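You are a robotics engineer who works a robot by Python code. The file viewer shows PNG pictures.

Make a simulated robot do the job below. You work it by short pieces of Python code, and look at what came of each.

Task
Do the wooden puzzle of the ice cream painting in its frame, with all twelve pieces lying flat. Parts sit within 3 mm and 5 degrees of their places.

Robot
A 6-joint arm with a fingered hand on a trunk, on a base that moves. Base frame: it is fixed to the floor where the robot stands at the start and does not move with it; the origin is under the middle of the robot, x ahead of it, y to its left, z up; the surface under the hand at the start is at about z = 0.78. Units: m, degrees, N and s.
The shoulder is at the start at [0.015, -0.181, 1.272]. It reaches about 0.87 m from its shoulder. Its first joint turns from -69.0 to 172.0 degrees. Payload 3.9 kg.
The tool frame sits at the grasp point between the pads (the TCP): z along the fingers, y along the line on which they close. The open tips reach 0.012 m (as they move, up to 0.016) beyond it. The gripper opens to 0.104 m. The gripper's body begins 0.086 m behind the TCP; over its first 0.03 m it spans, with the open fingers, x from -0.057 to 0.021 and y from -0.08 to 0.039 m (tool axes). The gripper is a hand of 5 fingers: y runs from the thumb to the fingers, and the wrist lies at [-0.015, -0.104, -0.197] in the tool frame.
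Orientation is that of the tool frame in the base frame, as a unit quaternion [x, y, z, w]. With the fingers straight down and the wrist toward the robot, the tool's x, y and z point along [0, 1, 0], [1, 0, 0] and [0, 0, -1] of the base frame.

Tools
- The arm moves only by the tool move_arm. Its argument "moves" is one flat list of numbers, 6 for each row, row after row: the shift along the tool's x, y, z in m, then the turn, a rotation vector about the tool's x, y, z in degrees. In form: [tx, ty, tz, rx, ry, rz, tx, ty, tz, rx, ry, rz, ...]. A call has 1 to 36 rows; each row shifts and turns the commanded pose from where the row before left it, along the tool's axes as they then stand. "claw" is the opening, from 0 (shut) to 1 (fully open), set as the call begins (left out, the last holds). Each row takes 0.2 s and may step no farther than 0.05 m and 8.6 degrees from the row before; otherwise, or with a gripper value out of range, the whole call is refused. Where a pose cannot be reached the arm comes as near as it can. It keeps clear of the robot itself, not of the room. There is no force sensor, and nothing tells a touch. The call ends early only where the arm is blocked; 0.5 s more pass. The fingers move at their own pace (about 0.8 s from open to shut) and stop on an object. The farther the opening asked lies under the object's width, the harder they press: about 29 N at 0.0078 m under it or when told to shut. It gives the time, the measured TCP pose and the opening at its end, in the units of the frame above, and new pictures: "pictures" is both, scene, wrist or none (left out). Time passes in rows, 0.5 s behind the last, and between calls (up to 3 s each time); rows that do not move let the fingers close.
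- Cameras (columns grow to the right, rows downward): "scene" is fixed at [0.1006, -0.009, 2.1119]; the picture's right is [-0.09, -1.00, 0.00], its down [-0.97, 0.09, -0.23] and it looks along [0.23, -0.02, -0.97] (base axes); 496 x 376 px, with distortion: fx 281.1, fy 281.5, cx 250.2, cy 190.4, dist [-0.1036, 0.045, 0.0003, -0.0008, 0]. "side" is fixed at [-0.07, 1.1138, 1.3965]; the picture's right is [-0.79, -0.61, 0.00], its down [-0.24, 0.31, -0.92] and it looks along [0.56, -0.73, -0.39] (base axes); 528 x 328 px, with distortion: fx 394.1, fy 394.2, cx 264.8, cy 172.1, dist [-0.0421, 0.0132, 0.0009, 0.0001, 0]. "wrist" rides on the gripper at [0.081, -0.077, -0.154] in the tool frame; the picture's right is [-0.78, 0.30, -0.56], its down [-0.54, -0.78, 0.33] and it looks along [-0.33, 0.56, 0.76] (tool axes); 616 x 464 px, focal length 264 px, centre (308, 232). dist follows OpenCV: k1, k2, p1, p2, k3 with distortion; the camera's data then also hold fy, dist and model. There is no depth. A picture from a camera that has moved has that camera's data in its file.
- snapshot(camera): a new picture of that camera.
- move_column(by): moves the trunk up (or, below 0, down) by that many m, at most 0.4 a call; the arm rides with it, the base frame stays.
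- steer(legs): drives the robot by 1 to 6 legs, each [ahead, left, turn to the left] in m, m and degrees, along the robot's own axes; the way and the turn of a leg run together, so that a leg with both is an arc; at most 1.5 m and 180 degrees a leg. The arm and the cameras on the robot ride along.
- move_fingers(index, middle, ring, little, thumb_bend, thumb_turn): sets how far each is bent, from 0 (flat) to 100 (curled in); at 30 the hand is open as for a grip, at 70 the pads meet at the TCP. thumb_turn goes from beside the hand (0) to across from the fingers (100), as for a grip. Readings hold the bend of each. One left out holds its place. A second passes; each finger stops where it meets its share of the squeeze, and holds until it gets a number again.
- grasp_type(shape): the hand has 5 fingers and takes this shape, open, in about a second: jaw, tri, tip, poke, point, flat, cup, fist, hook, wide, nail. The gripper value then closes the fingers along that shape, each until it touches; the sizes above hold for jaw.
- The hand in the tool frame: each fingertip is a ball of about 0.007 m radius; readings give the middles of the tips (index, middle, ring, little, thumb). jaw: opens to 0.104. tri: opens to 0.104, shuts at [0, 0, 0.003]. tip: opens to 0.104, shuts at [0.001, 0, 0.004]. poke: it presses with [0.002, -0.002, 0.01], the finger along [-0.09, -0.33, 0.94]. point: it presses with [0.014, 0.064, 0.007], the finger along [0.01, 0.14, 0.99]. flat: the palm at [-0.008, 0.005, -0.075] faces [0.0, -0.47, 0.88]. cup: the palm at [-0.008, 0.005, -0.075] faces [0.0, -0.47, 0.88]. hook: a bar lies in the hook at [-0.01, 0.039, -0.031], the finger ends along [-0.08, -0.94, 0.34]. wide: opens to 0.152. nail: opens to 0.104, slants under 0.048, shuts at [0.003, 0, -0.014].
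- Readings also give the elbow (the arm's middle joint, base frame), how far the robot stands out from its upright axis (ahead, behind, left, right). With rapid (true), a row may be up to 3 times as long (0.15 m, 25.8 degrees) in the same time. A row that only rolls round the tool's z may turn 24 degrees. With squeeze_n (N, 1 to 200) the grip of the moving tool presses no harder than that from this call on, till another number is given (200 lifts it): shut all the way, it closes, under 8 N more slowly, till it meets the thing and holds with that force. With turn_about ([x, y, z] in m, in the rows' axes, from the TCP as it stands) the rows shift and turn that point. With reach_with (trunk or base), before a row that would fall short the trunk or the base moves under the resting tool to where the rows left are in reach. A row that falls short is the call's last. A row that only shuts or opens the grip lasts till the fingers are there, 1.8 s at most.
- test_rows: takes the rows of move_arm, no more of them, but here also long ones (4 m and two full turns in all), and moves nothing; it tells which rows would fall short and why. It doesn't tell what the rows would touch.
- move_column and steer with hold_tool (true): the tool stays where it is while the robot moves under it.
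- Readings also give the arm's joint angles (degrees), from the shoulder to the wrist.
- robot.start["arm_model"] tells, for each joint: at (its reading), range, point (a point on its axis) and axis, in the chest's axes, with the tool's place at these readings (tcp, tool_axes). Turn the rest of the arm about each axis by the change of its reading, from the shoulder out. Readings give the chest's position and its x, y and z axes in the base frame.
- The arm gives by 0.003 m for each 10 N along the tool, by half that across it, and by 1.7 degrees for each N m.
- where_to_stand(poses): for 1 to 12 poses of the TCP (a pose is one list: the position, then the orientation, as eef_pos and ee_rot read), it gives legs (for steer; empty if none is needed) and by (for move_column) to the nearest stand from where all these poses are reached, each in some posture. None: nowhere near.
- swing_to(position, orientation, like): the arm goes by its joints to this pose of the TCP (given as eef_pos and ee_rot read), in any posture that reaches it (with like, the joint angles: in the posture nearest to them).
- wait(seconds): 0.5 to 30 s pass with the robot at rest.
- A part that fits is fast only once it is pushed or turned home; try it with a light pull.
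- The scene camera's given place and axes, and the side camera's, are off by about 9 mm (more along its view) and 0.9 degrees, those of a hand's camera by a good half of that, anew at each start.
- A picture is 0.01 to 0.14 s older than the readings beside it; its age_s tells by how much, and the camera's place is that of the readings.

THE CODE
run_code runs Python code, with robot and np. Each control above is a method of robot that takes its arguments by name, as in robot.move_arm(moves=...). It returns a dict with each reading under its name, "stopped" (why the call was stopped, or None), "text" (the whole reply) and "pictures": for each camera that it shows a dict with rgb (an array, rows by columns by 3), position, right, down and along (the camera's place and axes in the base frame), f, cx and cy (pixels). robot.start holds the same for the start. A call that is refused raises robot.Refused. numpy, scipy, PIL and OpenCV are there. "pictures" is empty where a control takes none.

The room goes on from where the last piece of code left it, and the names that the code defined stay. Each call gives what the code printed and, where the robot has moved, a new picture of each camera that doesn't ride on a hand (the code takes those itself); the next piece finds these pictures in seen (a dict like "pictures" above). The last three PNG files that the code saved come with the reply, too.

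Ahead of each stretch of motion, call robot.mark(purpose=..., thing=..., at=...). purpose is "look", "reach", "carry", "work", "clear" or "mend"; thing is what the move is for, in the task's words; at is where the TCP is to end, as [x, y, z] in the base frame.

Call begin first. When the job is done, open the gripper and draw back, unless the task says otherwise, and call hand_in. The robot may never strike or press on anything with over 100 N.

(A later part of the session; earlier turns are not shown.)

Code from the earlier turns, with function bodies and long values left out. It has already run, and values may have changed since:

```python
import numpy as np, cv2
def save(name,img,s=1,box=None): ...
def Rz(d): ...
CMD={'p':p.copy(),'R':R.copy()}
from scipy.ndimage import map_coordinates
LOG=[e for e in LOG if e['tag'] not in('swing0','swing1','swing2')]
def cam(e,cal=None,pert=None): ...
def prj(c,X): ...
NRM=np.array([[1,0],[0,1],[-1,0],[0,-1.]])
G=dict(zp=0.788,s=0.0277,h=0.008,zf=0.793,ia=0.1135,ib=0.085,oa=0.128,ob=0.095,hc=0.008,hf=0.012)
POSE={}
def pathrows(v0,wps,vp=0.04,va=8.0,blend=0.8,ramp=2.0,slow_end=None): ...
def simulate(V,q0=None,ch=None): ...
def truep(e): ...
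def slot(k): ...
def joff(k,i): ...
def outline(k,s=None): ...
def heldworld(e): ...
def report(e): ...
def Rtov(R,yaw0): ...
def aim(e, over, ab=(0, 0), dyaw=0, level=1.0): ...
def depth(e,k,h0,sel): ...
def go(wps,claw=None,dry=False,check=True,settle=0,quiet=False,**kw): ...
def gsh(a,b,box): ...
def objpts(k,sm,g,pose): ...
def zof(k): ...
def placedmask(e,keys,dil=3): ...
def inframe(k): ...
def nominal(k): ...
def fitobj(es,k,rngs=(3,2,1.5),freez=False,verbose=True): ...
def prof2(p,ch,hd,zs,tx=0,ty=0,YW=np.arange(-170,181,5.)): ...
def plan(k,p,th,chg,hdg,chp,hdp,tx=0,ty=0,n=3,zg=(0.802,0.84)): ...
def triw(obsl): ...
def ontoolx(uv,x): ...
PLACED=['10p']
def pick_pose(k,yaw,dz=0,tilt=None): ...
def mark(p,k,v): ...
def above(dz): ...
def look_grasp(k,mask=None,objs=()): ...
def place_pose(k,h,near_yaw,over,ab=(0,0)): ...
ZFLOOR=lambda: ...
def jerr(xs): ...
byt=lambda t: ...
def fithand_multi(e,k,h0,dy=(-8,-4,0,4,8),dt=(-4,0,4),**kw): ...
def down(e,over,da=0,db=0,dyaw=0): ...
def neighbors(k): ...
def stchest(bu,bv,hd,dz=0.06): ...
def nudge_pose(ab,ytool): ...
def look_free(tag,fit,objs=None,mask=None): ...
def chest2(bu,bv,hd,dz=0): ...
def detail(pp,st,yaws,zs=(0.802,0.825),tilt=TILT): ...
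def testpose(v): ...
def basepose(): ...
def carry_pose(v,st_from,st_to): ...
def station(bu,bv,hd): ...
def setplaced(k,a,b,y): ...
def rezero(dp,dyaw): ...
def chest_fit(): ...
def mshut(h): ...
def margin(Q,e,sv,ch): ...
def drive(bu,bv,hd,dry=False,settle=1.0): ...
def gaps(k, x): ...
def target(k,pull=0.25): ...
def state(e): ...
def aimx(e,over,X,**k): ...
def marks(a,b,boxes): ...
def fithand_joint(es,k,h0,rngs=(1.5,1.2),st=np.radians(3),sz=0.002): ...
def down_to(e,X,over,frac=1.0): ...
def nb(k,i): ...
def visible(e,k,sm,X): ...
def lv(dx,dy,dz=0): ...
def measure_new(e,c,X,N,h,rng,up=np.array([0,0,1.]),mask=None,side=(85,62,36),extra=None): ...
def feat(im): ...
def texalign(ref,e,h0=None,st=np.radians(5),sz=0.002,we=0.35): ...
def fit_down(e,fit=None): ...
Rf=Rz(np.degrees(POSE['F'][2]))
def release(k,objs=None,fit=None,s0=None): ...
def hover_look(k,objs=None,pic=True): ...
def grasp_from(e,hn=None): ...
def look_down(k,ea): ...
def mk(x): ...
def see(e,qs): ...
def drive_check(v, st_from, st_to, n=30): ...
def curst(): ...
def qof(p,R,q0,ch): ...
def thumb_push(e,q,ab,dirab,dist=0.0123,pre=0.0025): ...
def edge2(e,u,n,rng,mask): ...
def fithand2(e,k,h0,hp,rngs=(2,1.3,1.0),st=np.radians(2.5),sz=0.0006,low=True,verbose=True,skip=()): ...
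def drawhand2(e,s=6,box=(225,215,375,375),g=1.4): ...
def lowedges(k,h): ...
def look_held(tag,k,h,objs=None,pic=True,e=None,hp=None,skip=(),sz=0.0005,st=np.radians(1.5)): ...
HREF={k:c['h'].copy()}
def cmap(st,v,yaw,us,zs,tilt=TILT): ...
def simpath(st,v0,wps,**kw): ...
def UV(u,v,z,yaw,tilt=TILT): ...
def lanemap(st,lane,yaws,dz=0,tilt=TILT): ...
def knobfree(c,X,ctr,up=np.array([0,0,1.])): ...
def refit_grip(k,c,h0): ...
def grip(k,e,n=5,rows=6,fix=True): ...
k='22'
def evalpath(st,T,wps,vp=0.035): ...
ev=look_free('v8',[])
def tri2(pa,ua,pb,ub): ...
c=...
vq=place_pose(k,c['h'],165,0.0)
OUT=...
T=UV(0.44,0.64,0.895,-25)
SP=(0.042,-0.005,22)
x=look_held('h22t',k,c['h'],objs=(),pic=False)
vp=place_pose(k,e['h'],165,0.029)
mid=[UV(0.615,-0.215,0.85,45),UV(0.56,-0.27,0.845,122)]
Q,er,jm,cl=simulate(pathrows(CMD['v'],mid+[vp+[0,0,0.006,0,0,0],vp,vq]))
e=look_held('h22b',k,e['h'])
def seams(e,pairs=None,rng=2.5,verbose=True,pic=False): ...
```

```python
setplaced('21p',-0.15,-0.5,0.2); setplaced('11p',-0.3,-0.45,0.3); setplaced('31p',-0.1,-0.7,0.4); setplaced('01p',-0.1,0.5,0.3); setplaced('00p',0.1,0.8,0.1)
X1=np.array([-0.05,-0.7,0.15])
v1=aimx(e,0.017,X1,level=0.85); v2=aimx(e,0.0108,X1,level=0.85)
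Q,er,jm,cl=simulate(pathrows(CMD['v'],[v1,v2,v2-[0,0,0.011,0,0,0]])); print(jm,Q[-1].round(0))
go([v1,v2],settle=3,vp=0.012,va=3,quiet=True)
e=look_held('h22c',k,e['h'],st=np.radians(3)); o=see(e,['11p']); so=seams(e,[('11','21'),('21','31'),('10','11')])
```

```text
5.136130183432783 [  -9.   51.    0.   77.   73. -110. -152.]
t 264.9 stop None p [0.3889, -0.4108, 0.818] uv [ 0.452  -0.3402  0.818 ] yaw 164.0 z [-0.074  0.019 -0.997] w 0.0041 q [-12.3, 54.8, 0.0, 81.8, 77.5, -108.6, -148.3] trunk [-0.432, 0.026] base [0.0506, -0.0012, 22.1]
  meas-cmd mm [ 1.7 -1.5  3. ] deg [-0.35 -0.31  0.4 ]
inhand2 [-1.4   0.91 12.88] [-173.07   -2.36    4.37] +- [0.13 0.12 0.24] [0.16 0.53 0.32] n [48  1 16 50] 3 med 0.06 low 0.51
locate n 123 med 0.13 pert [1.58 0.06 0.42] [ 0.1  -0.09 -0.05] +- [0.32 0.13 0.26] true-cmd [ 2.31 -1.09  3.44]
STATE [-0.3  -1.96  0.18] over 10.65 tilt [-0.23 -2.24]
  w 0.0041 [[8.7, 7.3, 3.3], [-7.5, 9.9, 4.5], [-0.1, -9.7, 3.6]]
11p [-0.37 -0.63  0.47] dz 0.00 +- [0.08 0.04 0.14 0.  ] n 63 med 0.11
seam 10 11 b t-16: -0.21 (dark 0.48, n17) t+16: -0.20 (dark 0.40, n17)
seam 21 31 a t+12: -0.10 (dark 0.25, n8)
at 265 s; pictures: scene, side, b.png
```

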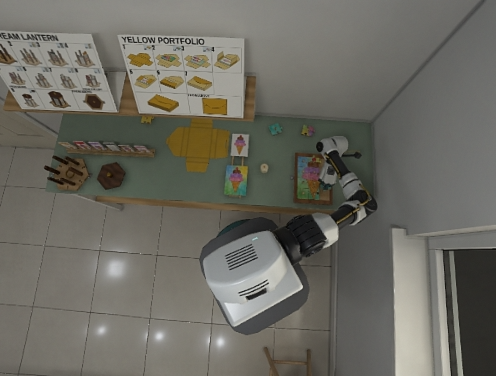

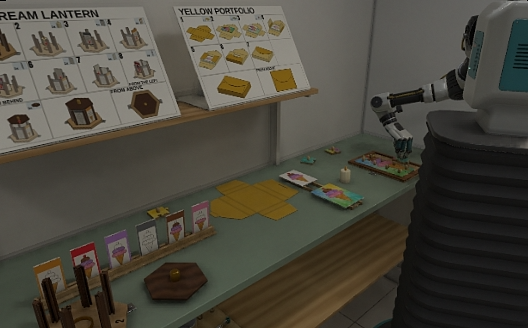

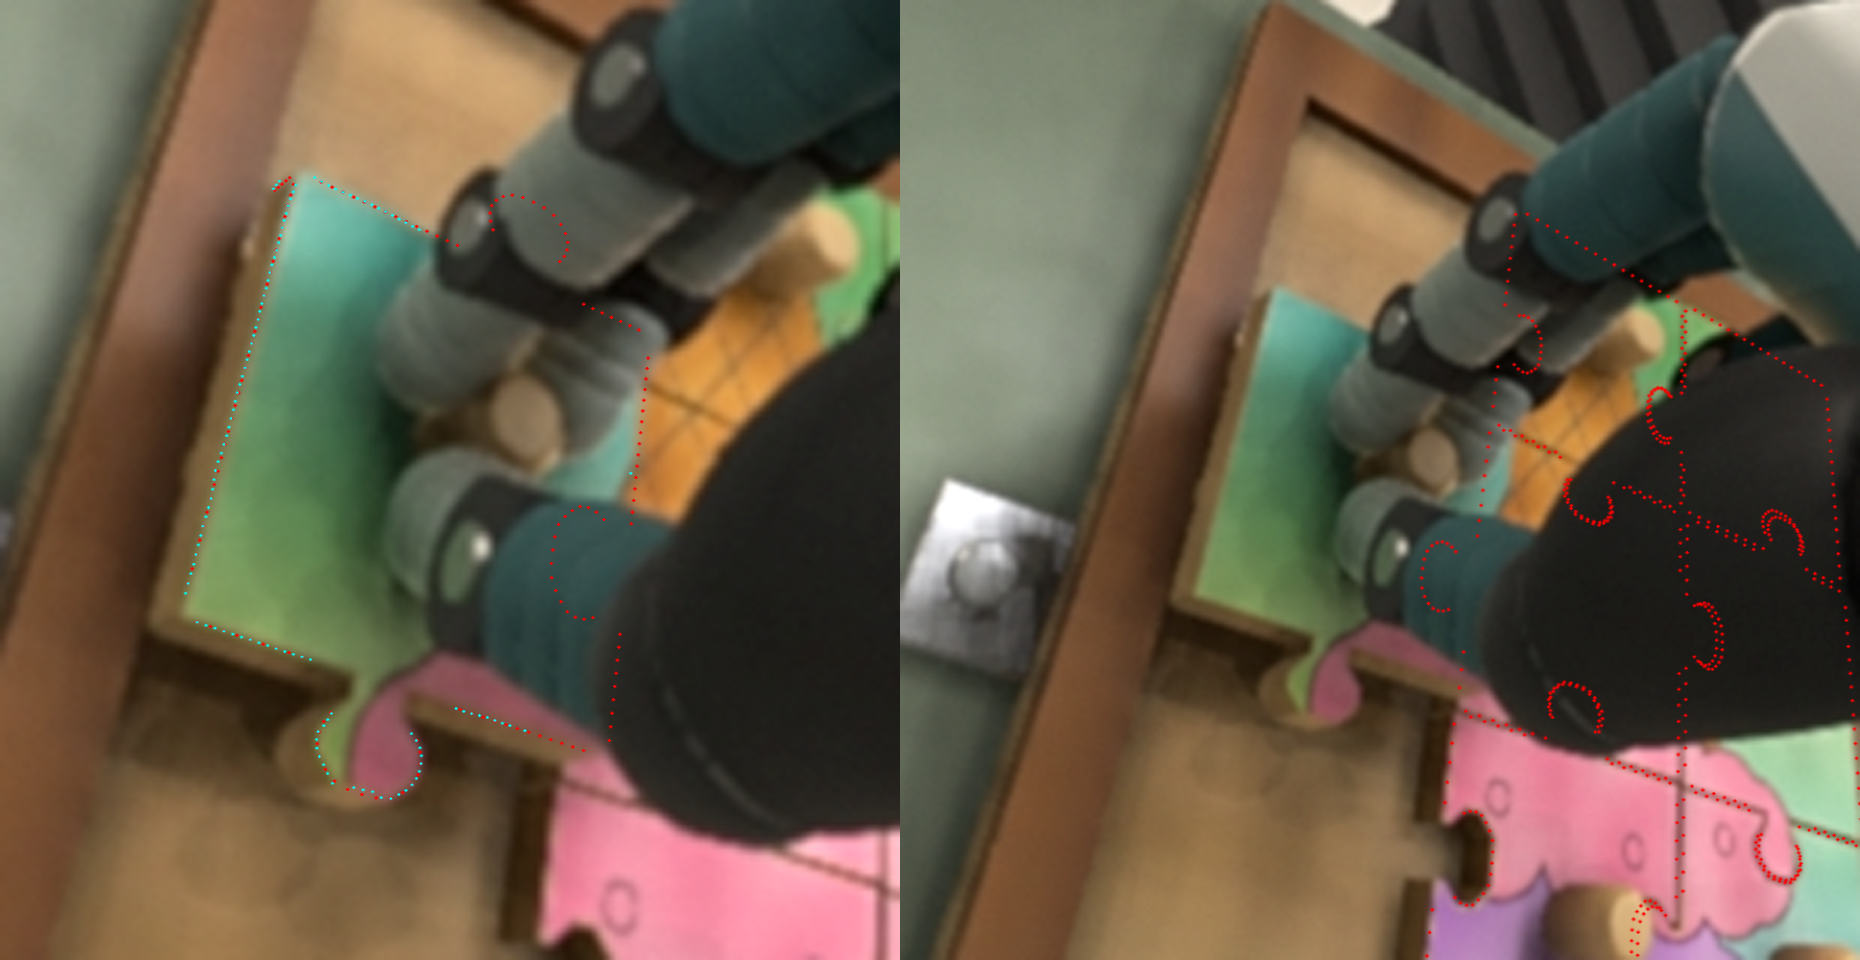

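```python
_ms=mshut
UNM=[]
def mshut(h):
    m=_ms(h).copy().astype(np.uint8)
    for P_ in UNM: cv2.fillPoly(m,[np.array(P_,np.int32)],0)
    return m.astype(bool)
UNM[:]=[[(326,285),(335,283),(335,296),(324,295)]]
hb=[x for x in LOG if x['tag']=='h22b'][-1]
for x in (hb,e):
    x['mask']=mshut(x['h']); look_held('',k,x['h'],e=x,st=np.radians(3),sz=0.0007)
save('c.png',drawhand2(e,12,(290,265,350,350)))
```

```text
inhand2 [-1.63  1.19 13.42] [-172.87   -1.44    4.61] +- [0.15 0.16 0.34] [0.19 0.24 0.39] n [39 10 16 50] 4 med 0.17 low 0.10
locate n 165 med 0.13 pert [-0.25  0.22 -0.05] [ 0.03 -0.03 -0.02] +- [0.31 0.11 0.25] true-cmd [3.14 0.08 4.41]
STATE [2.37 1.8  0.34] over 31.08 tilt [-1.94 -3.53]
  w 0.0041 [[8.7, 7.3, 3.3], [-7.5, 9.9, 4.5], [-0.1, -9.7, 3.6]]
inhand2 [-1.37  0.91 12.99] [-172.99   -1.79    4.5 ] +- [0.12 0.12 0.24] [0.16 0.21 0.28] n [48  8 16 50] 3 med 0.07 low 0.28
locate n 123 med 0.13 pert [1.58 0.06 0.42] [ 0.1  -0.09 -0.05] +- [0.32 0.13 0.26] true-cmd [ 2.31 -1.09  3.44]
STATE [-0.3  -2.08  0.28] over 10.54 tilt [-0.3  -1.67]
  w 0.0041 [[8.7, 7.3, 3.3], [-7.5, 9.9, 4.5], [-0.1, -9.7, 3.6]]
at 265 s; pictures: b.png, c.png
```

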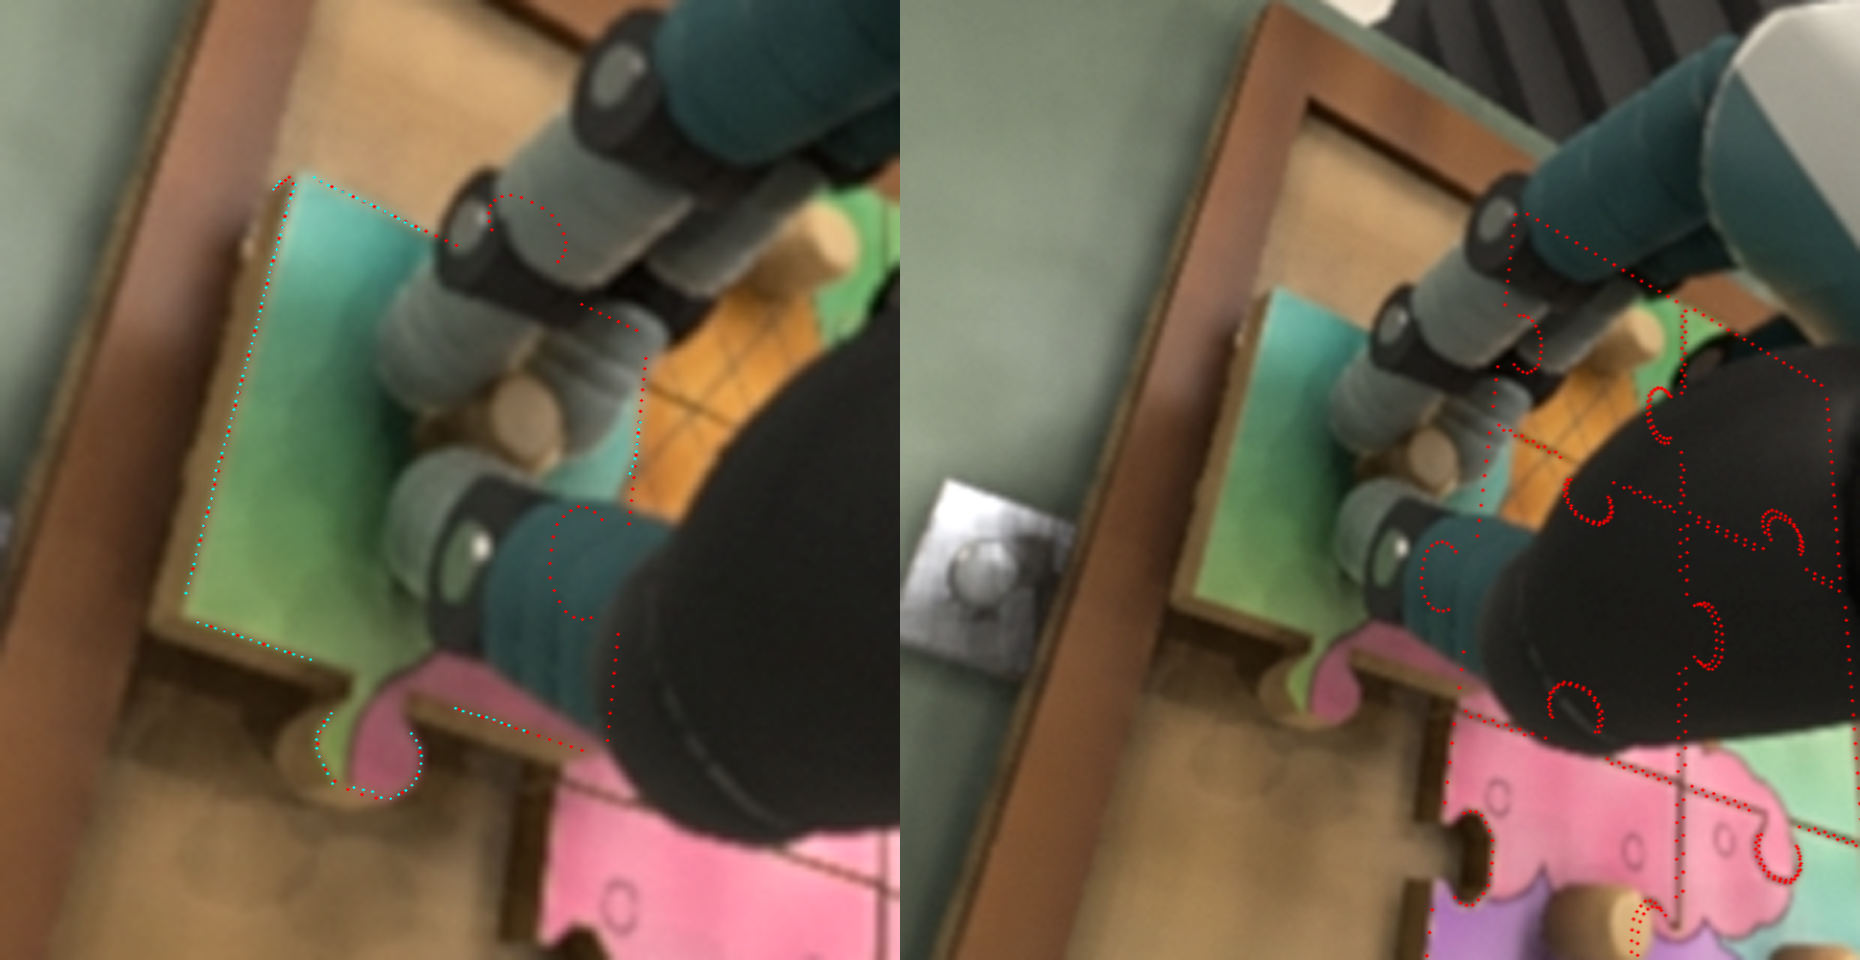

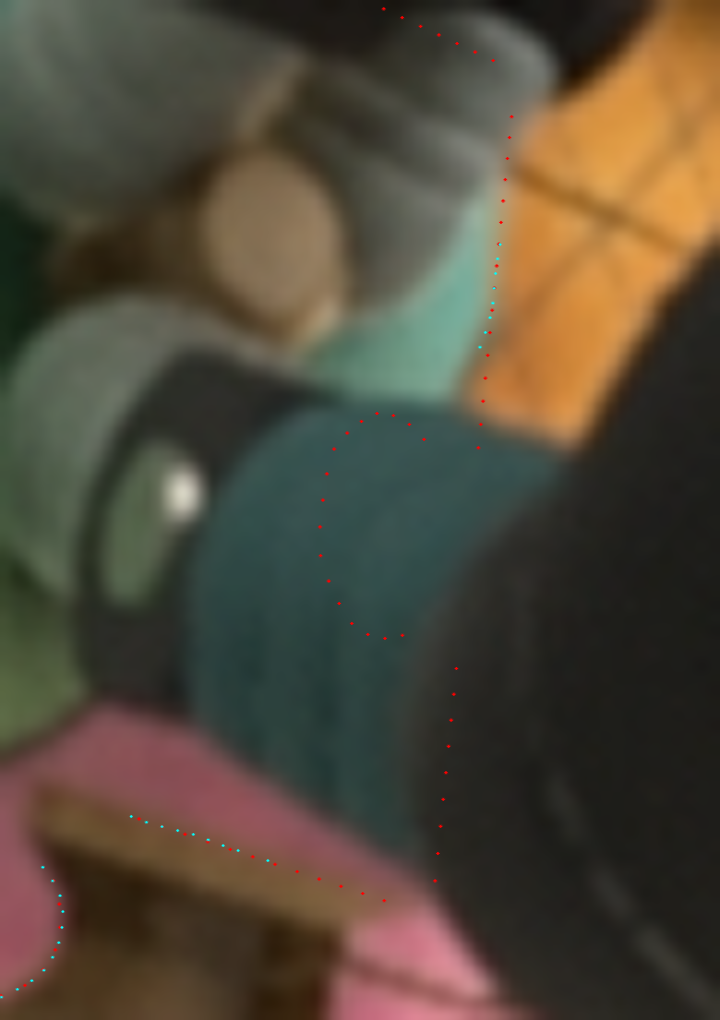

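```python
v=aimx(e,0.0096,X1,level=0.8)
Q,er,jm,cl=simulate(pathrows(CMD['v'],[v,v-[0,0,0.010,0,0,0]])); print(jm,Q[-1].round(0))
go([v],settle=4,vp=0.002,va=1,ramp=0.5,quiet=True)
HREF[k]=e['h'].copy()
e=look_held('h22d',k,e['h'],st=np.radians(3)); o=see(e,['11p']); so=seams(e,[('11','21'),('21','31'),('10','11')])
```

```text
4.146781328655365 [  -8.   50.    0.   77.   71. -111. -150.]
t 266.2 stop None p [0.3897, -0.4095, 0.8183] uv [ 0.4525 -0.3388  0.8183] yaw 163.5 z [-0.087 -0.007 -0.996] w 0.0041 q [-11.0, 53.4, 0.0, 81.5, 75.3, -110.4, -147.1] trunk [-0.432, 0.026] base [0.0506, -0.0012, 22.1]
  meas-cmd mm [ 1.9 -2.1  4.2] deg [-0.62 -0.04  0.2 ]
inhand2 [-1.38  0.9  12.98] [-173.06   -1.83    4.47] +- [0.11 0.11 0.23] [0.15 0.21 0.27] n [48  8 16 50] 3 med 0.07 low 0.63
locate n 121 med 0.11 pert [ 0.5  -0.36  0.11] [ 0.05 -0.05 -0.05] +- [0.31 0.12 0.25] true-cmd [ 2.14 -1.54  3.43]
STATE [-0.2  -1.16 -0.03] over 9.60 tilt [ 0.18 -0.22]
  w 0.0041 [[8.7, 7.3, 3.3], [-7.5, 9.9, 4.5], [-0.1, -9.7, 3.6]]
11p [-0.63 -0.73  0.39] dz 0.00 +- [0.07 0.04 0.14 0.  ] n 62 med 0.09
seam 10 11 b t-16: -0.43 (dark 0.46, n17) t+16: 0.09 (dark 0.47, n17)
seam 21 31 a t+11: -0.20 (dark 0.22, n7)
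at 266 s; pictures: scene, side, b.png
```

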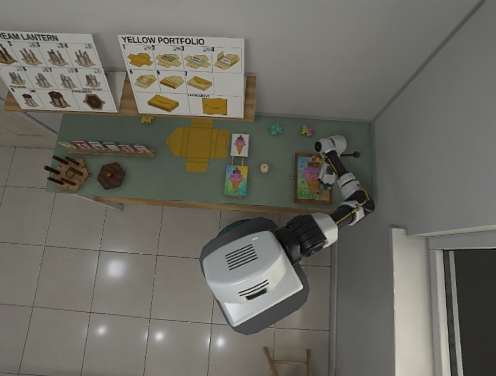

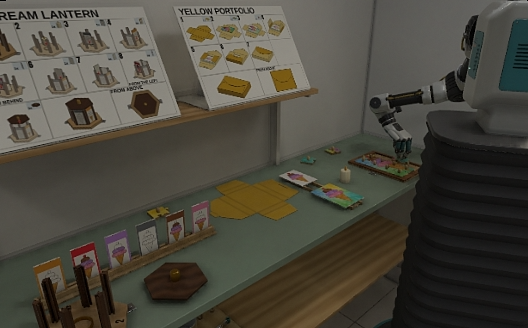

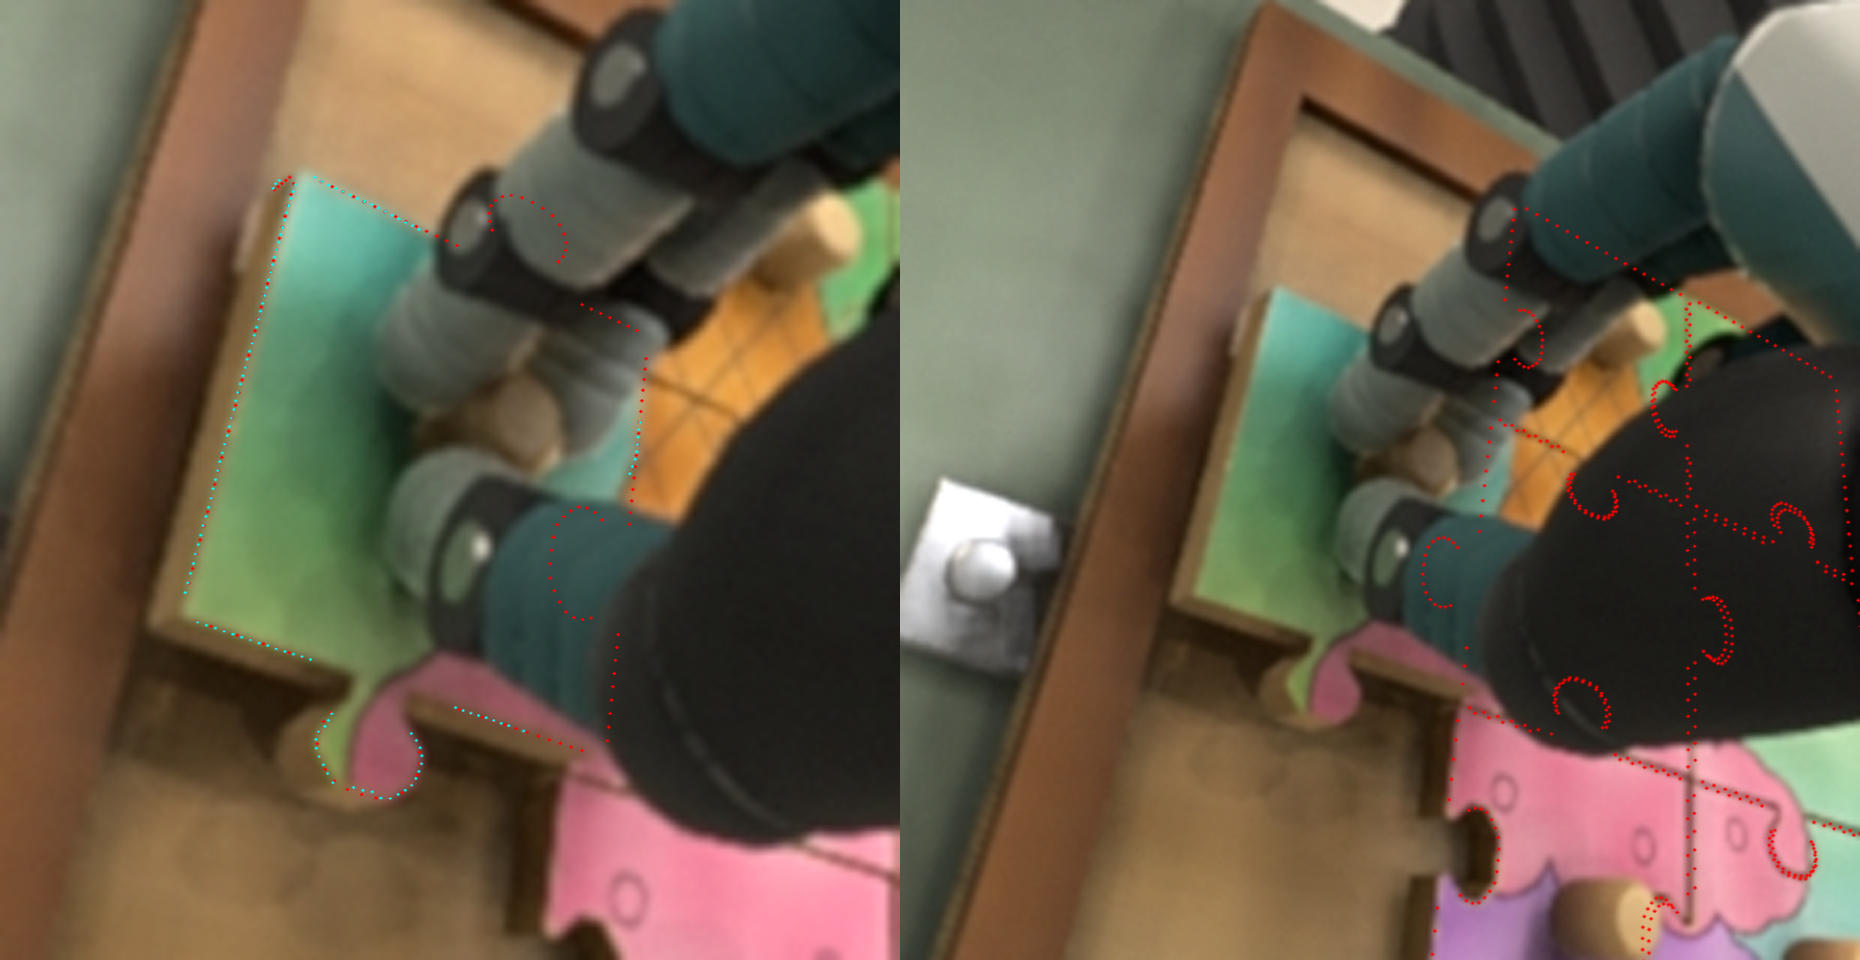

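```python
v=down(e,0.0061,0.0,0.0003,0.1)
go([v],settle=3,vp=0.0018,ramp=0.5,quiet=True)
e=look_held('h22e',k,e['h'],st=np.radians(3)); o=see(e,['11p']); so=seams(e,[('11','21'),('21','31'),('10','11')])
```

```text
t 267.5 stop None p [0.3901, -0.4091, 0.8149] uv [ 0.4529 -0.3383  0.8149] yaw 163.5 z [-0.087 -0.007 -0.996] w 0.0044 q [-10.4, 52.7, 0.0, 80.7, 74.3, -110.6, -147.6] trunk [-0.432, 0.026] base [0.0506, -0.0012, 22.1]
  meas-cmd mm [ 2.2 -2.   4.3] deg [-0.62 -0.04  0.1 ]
inhand2 [-1.27  1.04 13.14] [-172.31   -0.91    3.69] +- [0.11 0.11 0.22] [0.14 0.23 0.26] n [48 10 16 50] 3 med 0.06 low 0.29
locate n 125 med 0.14 pert [-0.29  0.36 -0.73] [-0.02 -0.01 -0.01] +- [0.32 0.12 0.25] true-cmd [ 3.16 -1.65  4.07]
STATE [ 0.51 -1.02  0.78] over 6.60 tilt [1.15 0.61]
  w 0.0044 [[8.7, 7.3, 3.3], [-7.5, 9.9, 4.5], [-0.1, -9.7, 3.6]]
11p [-0.24 -0.7   0.45] dz 0.00 +- [0.08 0.04 0.14 0.  ] n 61 med 0.10
seam 10 11 b t-15: -0.21 (dark 0.54, n16) t+16: -0.19 (dark 0.41, n17)
seam 21 31 a t+11: -0.00 (dark 0.20, n7)
at 268 s; pictures: scene, side, b.png
```

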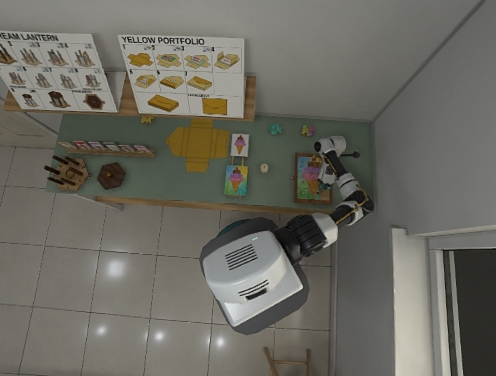

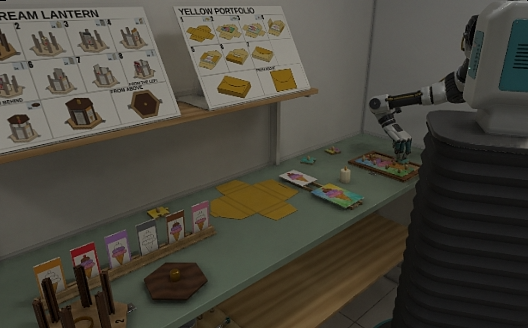

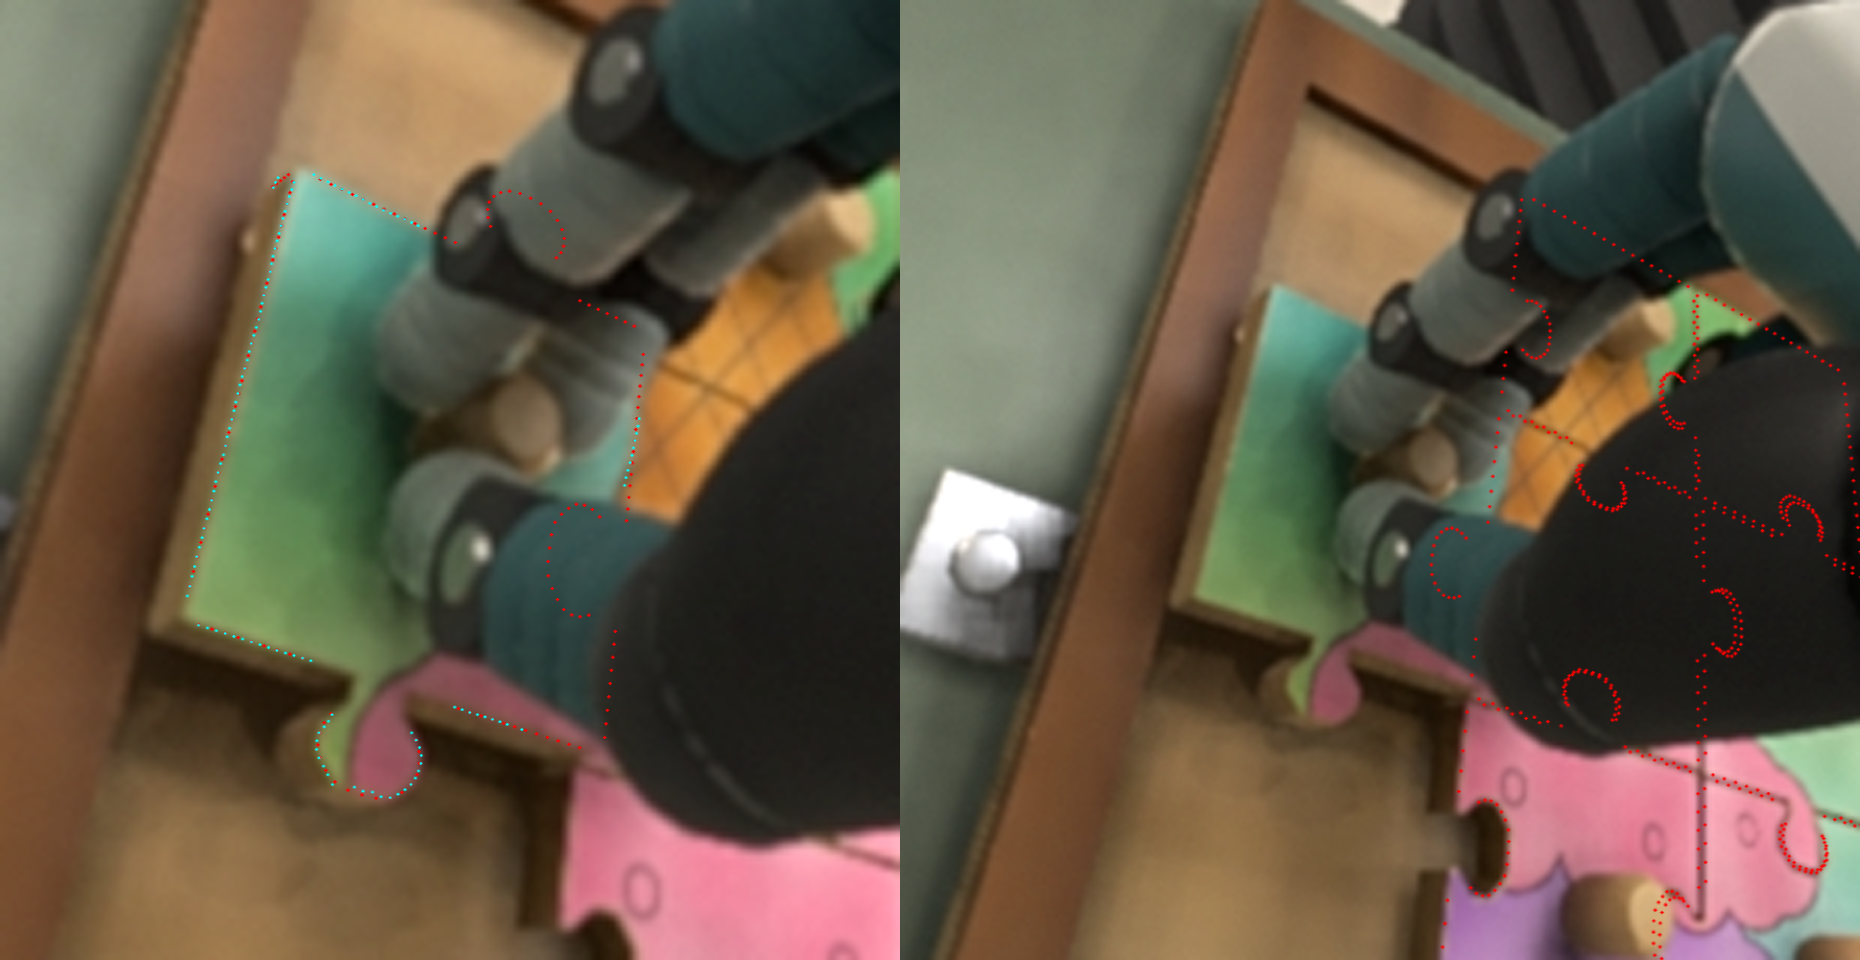

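```python
v=aimx(e,0.0056,np.array([0.0,0.3,0.0]),level=0.4)
go([v],settle=3,vp=0.001,va=0.6,ramp=0.5,quiet=True)
e=look_held('h22f',k,e['h'],st=np.radians(3)); o=see(e,['11p']); so=seams(e,[('11','21'),('21','31'),('10','11')])
```

```text
t 268.8 stop None p [0.3908, -0.4081, 0.8133] uv [ 0.4534 -0.3372  0.8133] yaw 163.2 z [-0.078 -0.006 -0.997] w 0.0044 q [-11.1, 53.0, 0.0, 81.2, 75.0, -109.6, -147.0] trunk [-0.432, 0.026] base [0.0506, -0.0012, 22.1]
  meas-cmd mm [ 3.5 -2.2  3.7] deg [-0.71 -0.05  0.55]
inhand2 [-1.15  1.06 13.1 ] [-172.04   -0.45    3.47] +- [0.11 0.12 0.24] [0.15 0.23 0.28] n [47  8 16 50] 3 med 0.06 low 0.31
locate n 127 med 0.11 pert [ 0.02 -0.32 -0.36] [ 0.01 -0.06  0.  ] +- [0.31 0.12 0.25] true-cmd [ 3.29 -1.81  4.23]
STATE [ 0.01 -0.15  0.54] over 5.80 tilt [0.89 0.99]
  w 0.0044 [[8.7, 7.3, 3.3], [-7.5, 9.9, 4.5], [-0.1, -9.7, 3.6]]
11p [-0.33 -0.65  0.45] dz 0.00 +- [0.07 0.04 0.14 0.  ] n 62 med 0.10
seam 10 11 b t-15: -0.11 (dark 0.50, n16) t+16: -0.28 (dark 0.43, n17)
seam 21 31 a t+11: -0.10 (dark 0.23, n7)
at 269 s; pictures: scene, side, b.png
```

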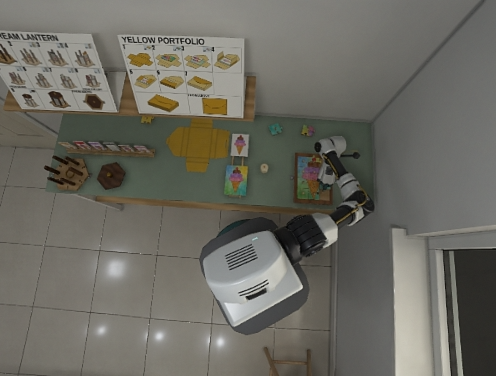

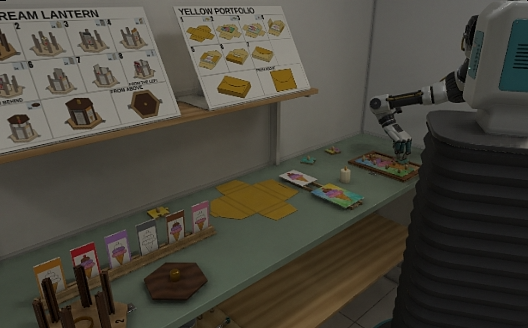

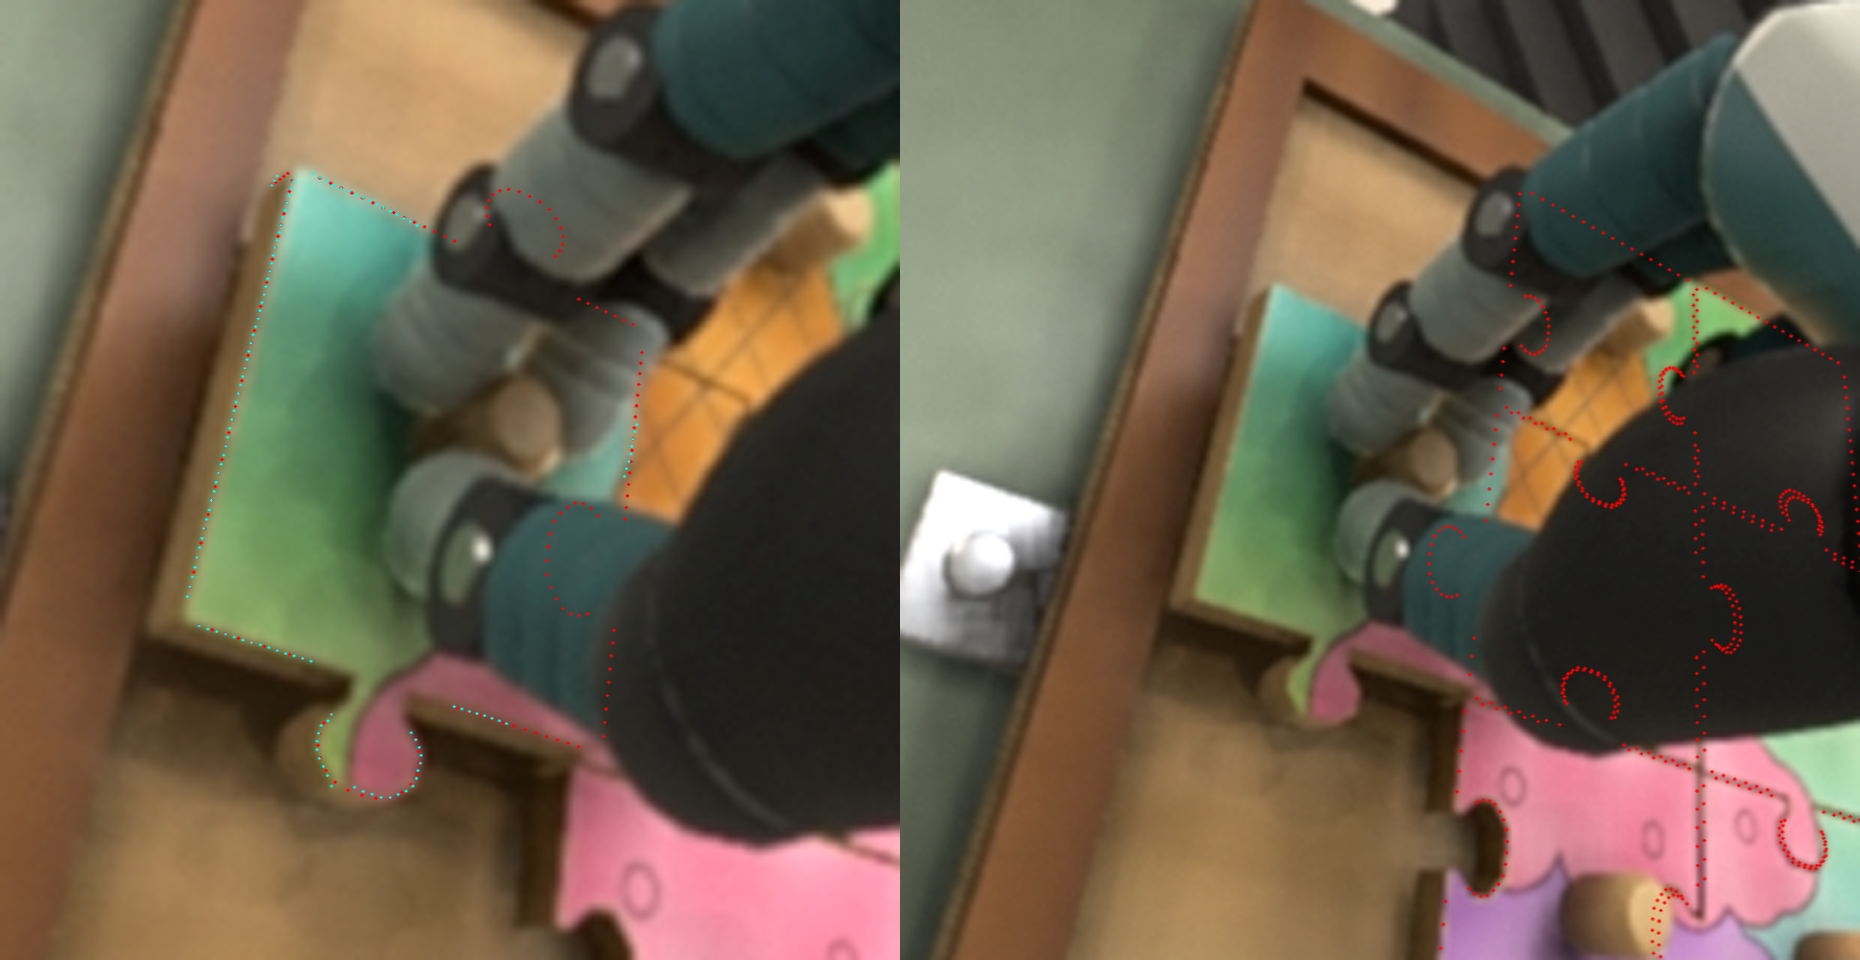

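```python
v1=aimx(e,0.0054,np.array([-0.45,0.45,0.0]),level=0.5); v2=v1-[0,0,0.0056,0,0,0]
go([v1,v2],settle=3,vp=0.002,va=1.0,blend=0.2,ramp=1.0,quiet=True)
e=look_held('h22g',k,e['h'],st=np.radians(3)); o=fit_down(e,['11p']); so=seams(e,[('11','21'),('21','31'),('10','11')])
```

```text
t 270.5 stop None p [0.3878, -0.4045, 0.81] uv [ 0.4498 -0.3342  0.81  ] yaw 162.1 z [-0.068  0.005 -0.998] w 0.0044 q [-11.4, 52.8, 0.0, 80.8, 75.5, -108.2, -147.0] trunk [-0.432, 0.026] base [0.0506, -0.0012, 22.1]
  meas-cmd mm [1.1 0.9 6.4] deg [-0.61 -0.1  -0.07]
inhand2 [-0.99  1.12 13.2 ] [-171.8    -0.39    3.43] +- [0.11 0.1  0.21] [0.13 0.25 0.26] n [48  8 17 50] 4 med 0.09 low 0.29
locate n 129 med 0.12 pert [-0.69  0.07  0.51] [ 0.03 -0.03 -0.06] +- [0.31 0.13 0.24] true-cmd [ 2.71 -0.38  4.69]
STATE [-1.43  1.62 -0.18] over 0.17 tilt [0.58 0.37]
  w 0.0044 [[8.7, 7.3, 3.3], [-7.5, 9.9, 4.5], [-0.1, -9.7, 3.6]]
22p [-1.35  1.79 -0.42] dz 0.00 +- [0.04 0.04 0.09 0.  ] n 115 med 0.13
11p [-0.41 -0.42 -0.02] dz 0.00 +- [0.07 0.03 0.13 0.  ] n 63 med 0.07
seam 10 11 b t-15: -0.11 (dark 0.43, n16) t+16: -0.19 (dark 0.40, n17)
seam 21 31 a t+11: -0.57 (dark 0.16, n7)
at 271 s; pictures: scene, side, b.png
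```

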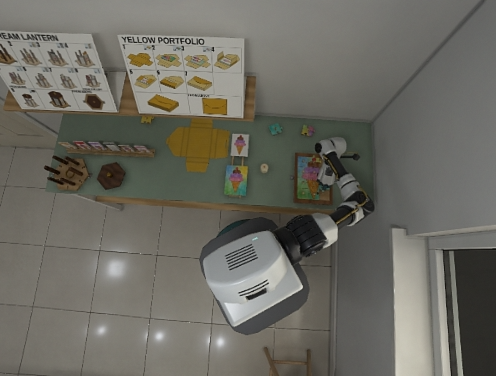

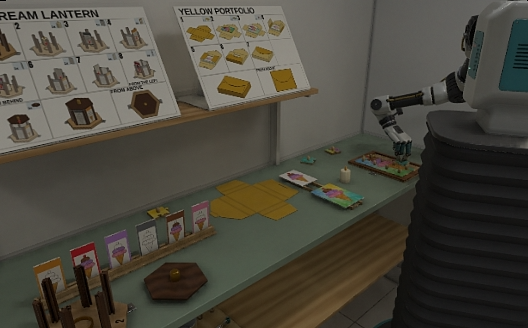

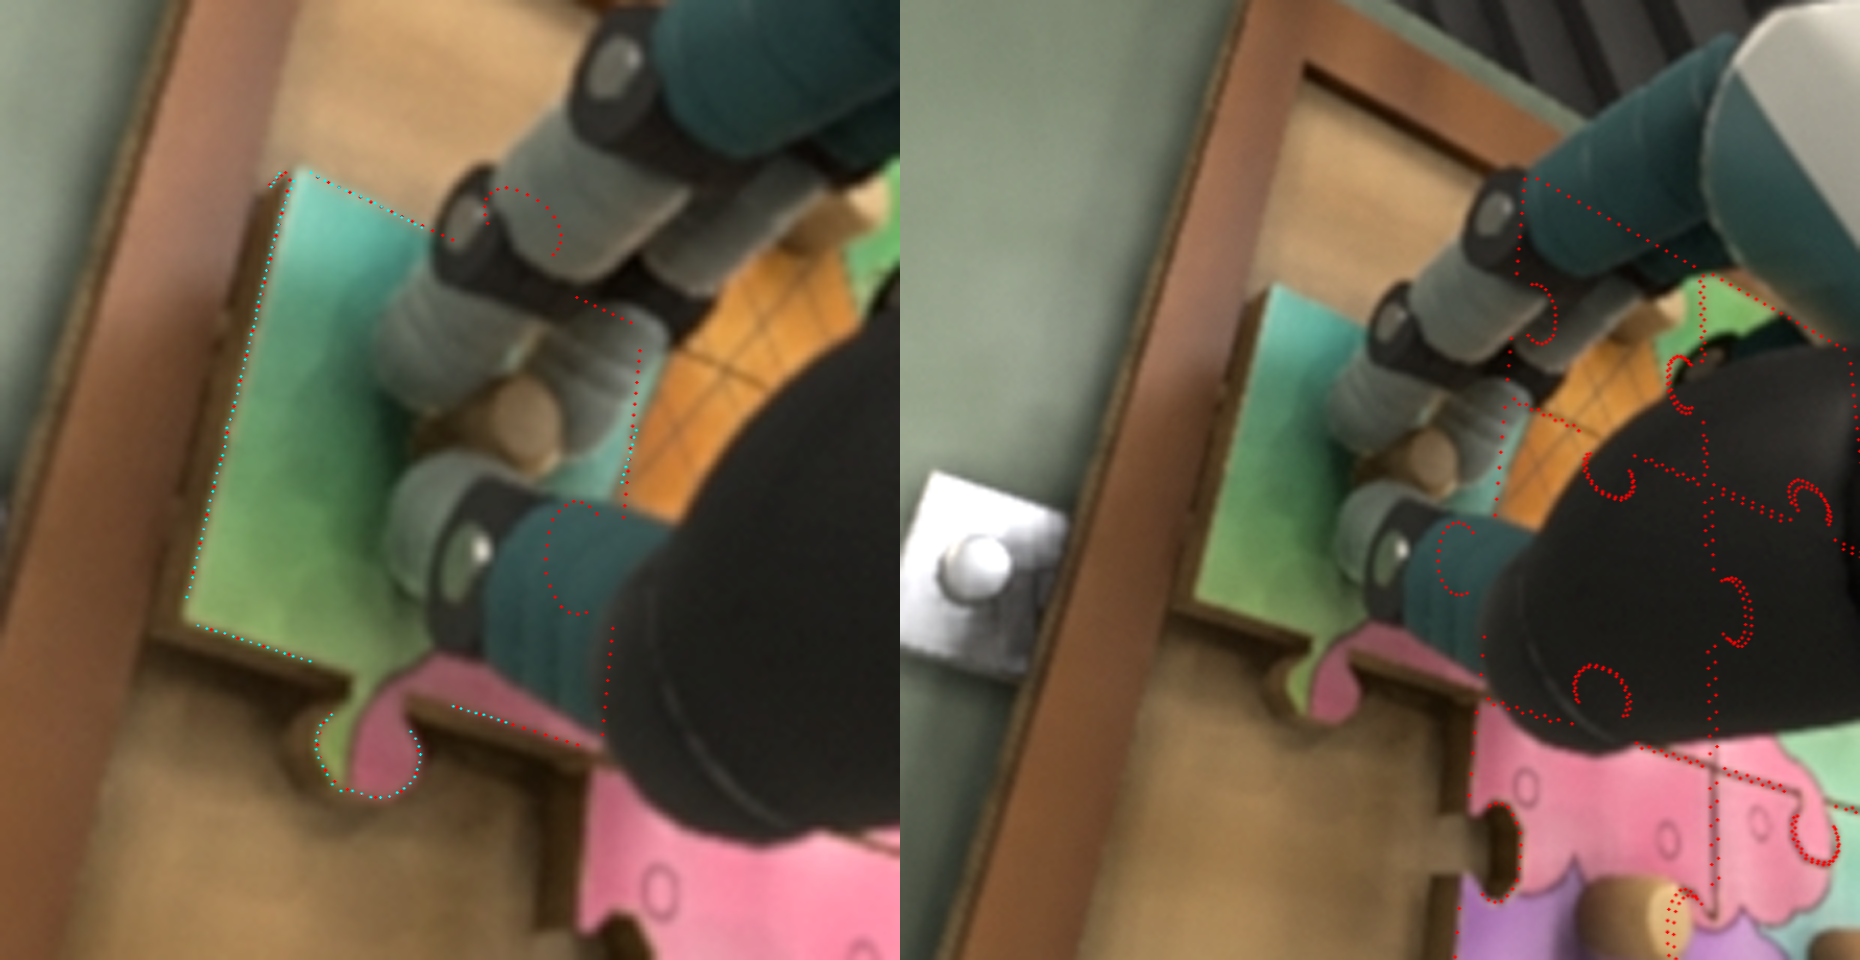

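```python
v=CMD['v']+np.r_[Rf@np.array([0.0006,-0.0012,-0.0001]),0.25,0,0]
go([v],settle=4,ramp=0.5,quiet=True)
e=look_held('h22h',k,e['h'],st=np.radians(3)); o=fit_down(e,['11p']); so=seams(e,[('11','21'),('21','31'),('10','11')])
```

```text
t 271.8 stop None p [0.3896, -0.4083, 0.8086] uv [ 0.4522 -0.3376  0.8086] yaw 162.5 z [-0.068  0.005 -0.998] w 0.0044 q [-11.2, 52.7, 0.0, 80.3, 75.0, -108.4, -147.9] trunk [-0.432, 0.026] base [0.0506, -0.0012, 22.1]
  meas-cmd mm [ 2.5 -1.6  5.1] deg [-0.59 -0.1   0.09]
inhand2 [-1.3   1.02 13.17] [-171.76   -1.33    3.81] +- [0.12 0.11 0.22] [0.14 0.33 0.27] n [48  6 17 50] 2 med 0.14 low 0.33
locate n 125 med 0.09 pert [-0.03  0.42  1.21] [ 0.08 -0.07  0.02] +- [0.31 0.13 0.25] true-cmd [ 2.08 -1.15  4.09]
STATE [-1.11 -0.02  0.3 ] over -0.52 tilt [-0.   -0.54]
  w 0.0044 [[8.7, 7.3, 3.3], [-7.5, 9.9, 4.5], [-0.1, -9.7, 3.6]]
22p [-0.91 -0.42  0.37] dz -0.00 +- [0.04 0.03 0.09 0.  ] n 115 med 0.16
11p [-0.67 -0.41 -0.02] dz 0.00 +- [0.07 0.04 0.14 0.  ] n 61 med 0.09
seam 10 11 b t-16: -0.21 (dark 0.30, n17) t+16: -0.10 (dark 0.35, n17)
seam 21 31 a t+12: -0.85 (dark 0.18, n9)
at 272 s; pictures: scene, side, b.png
```

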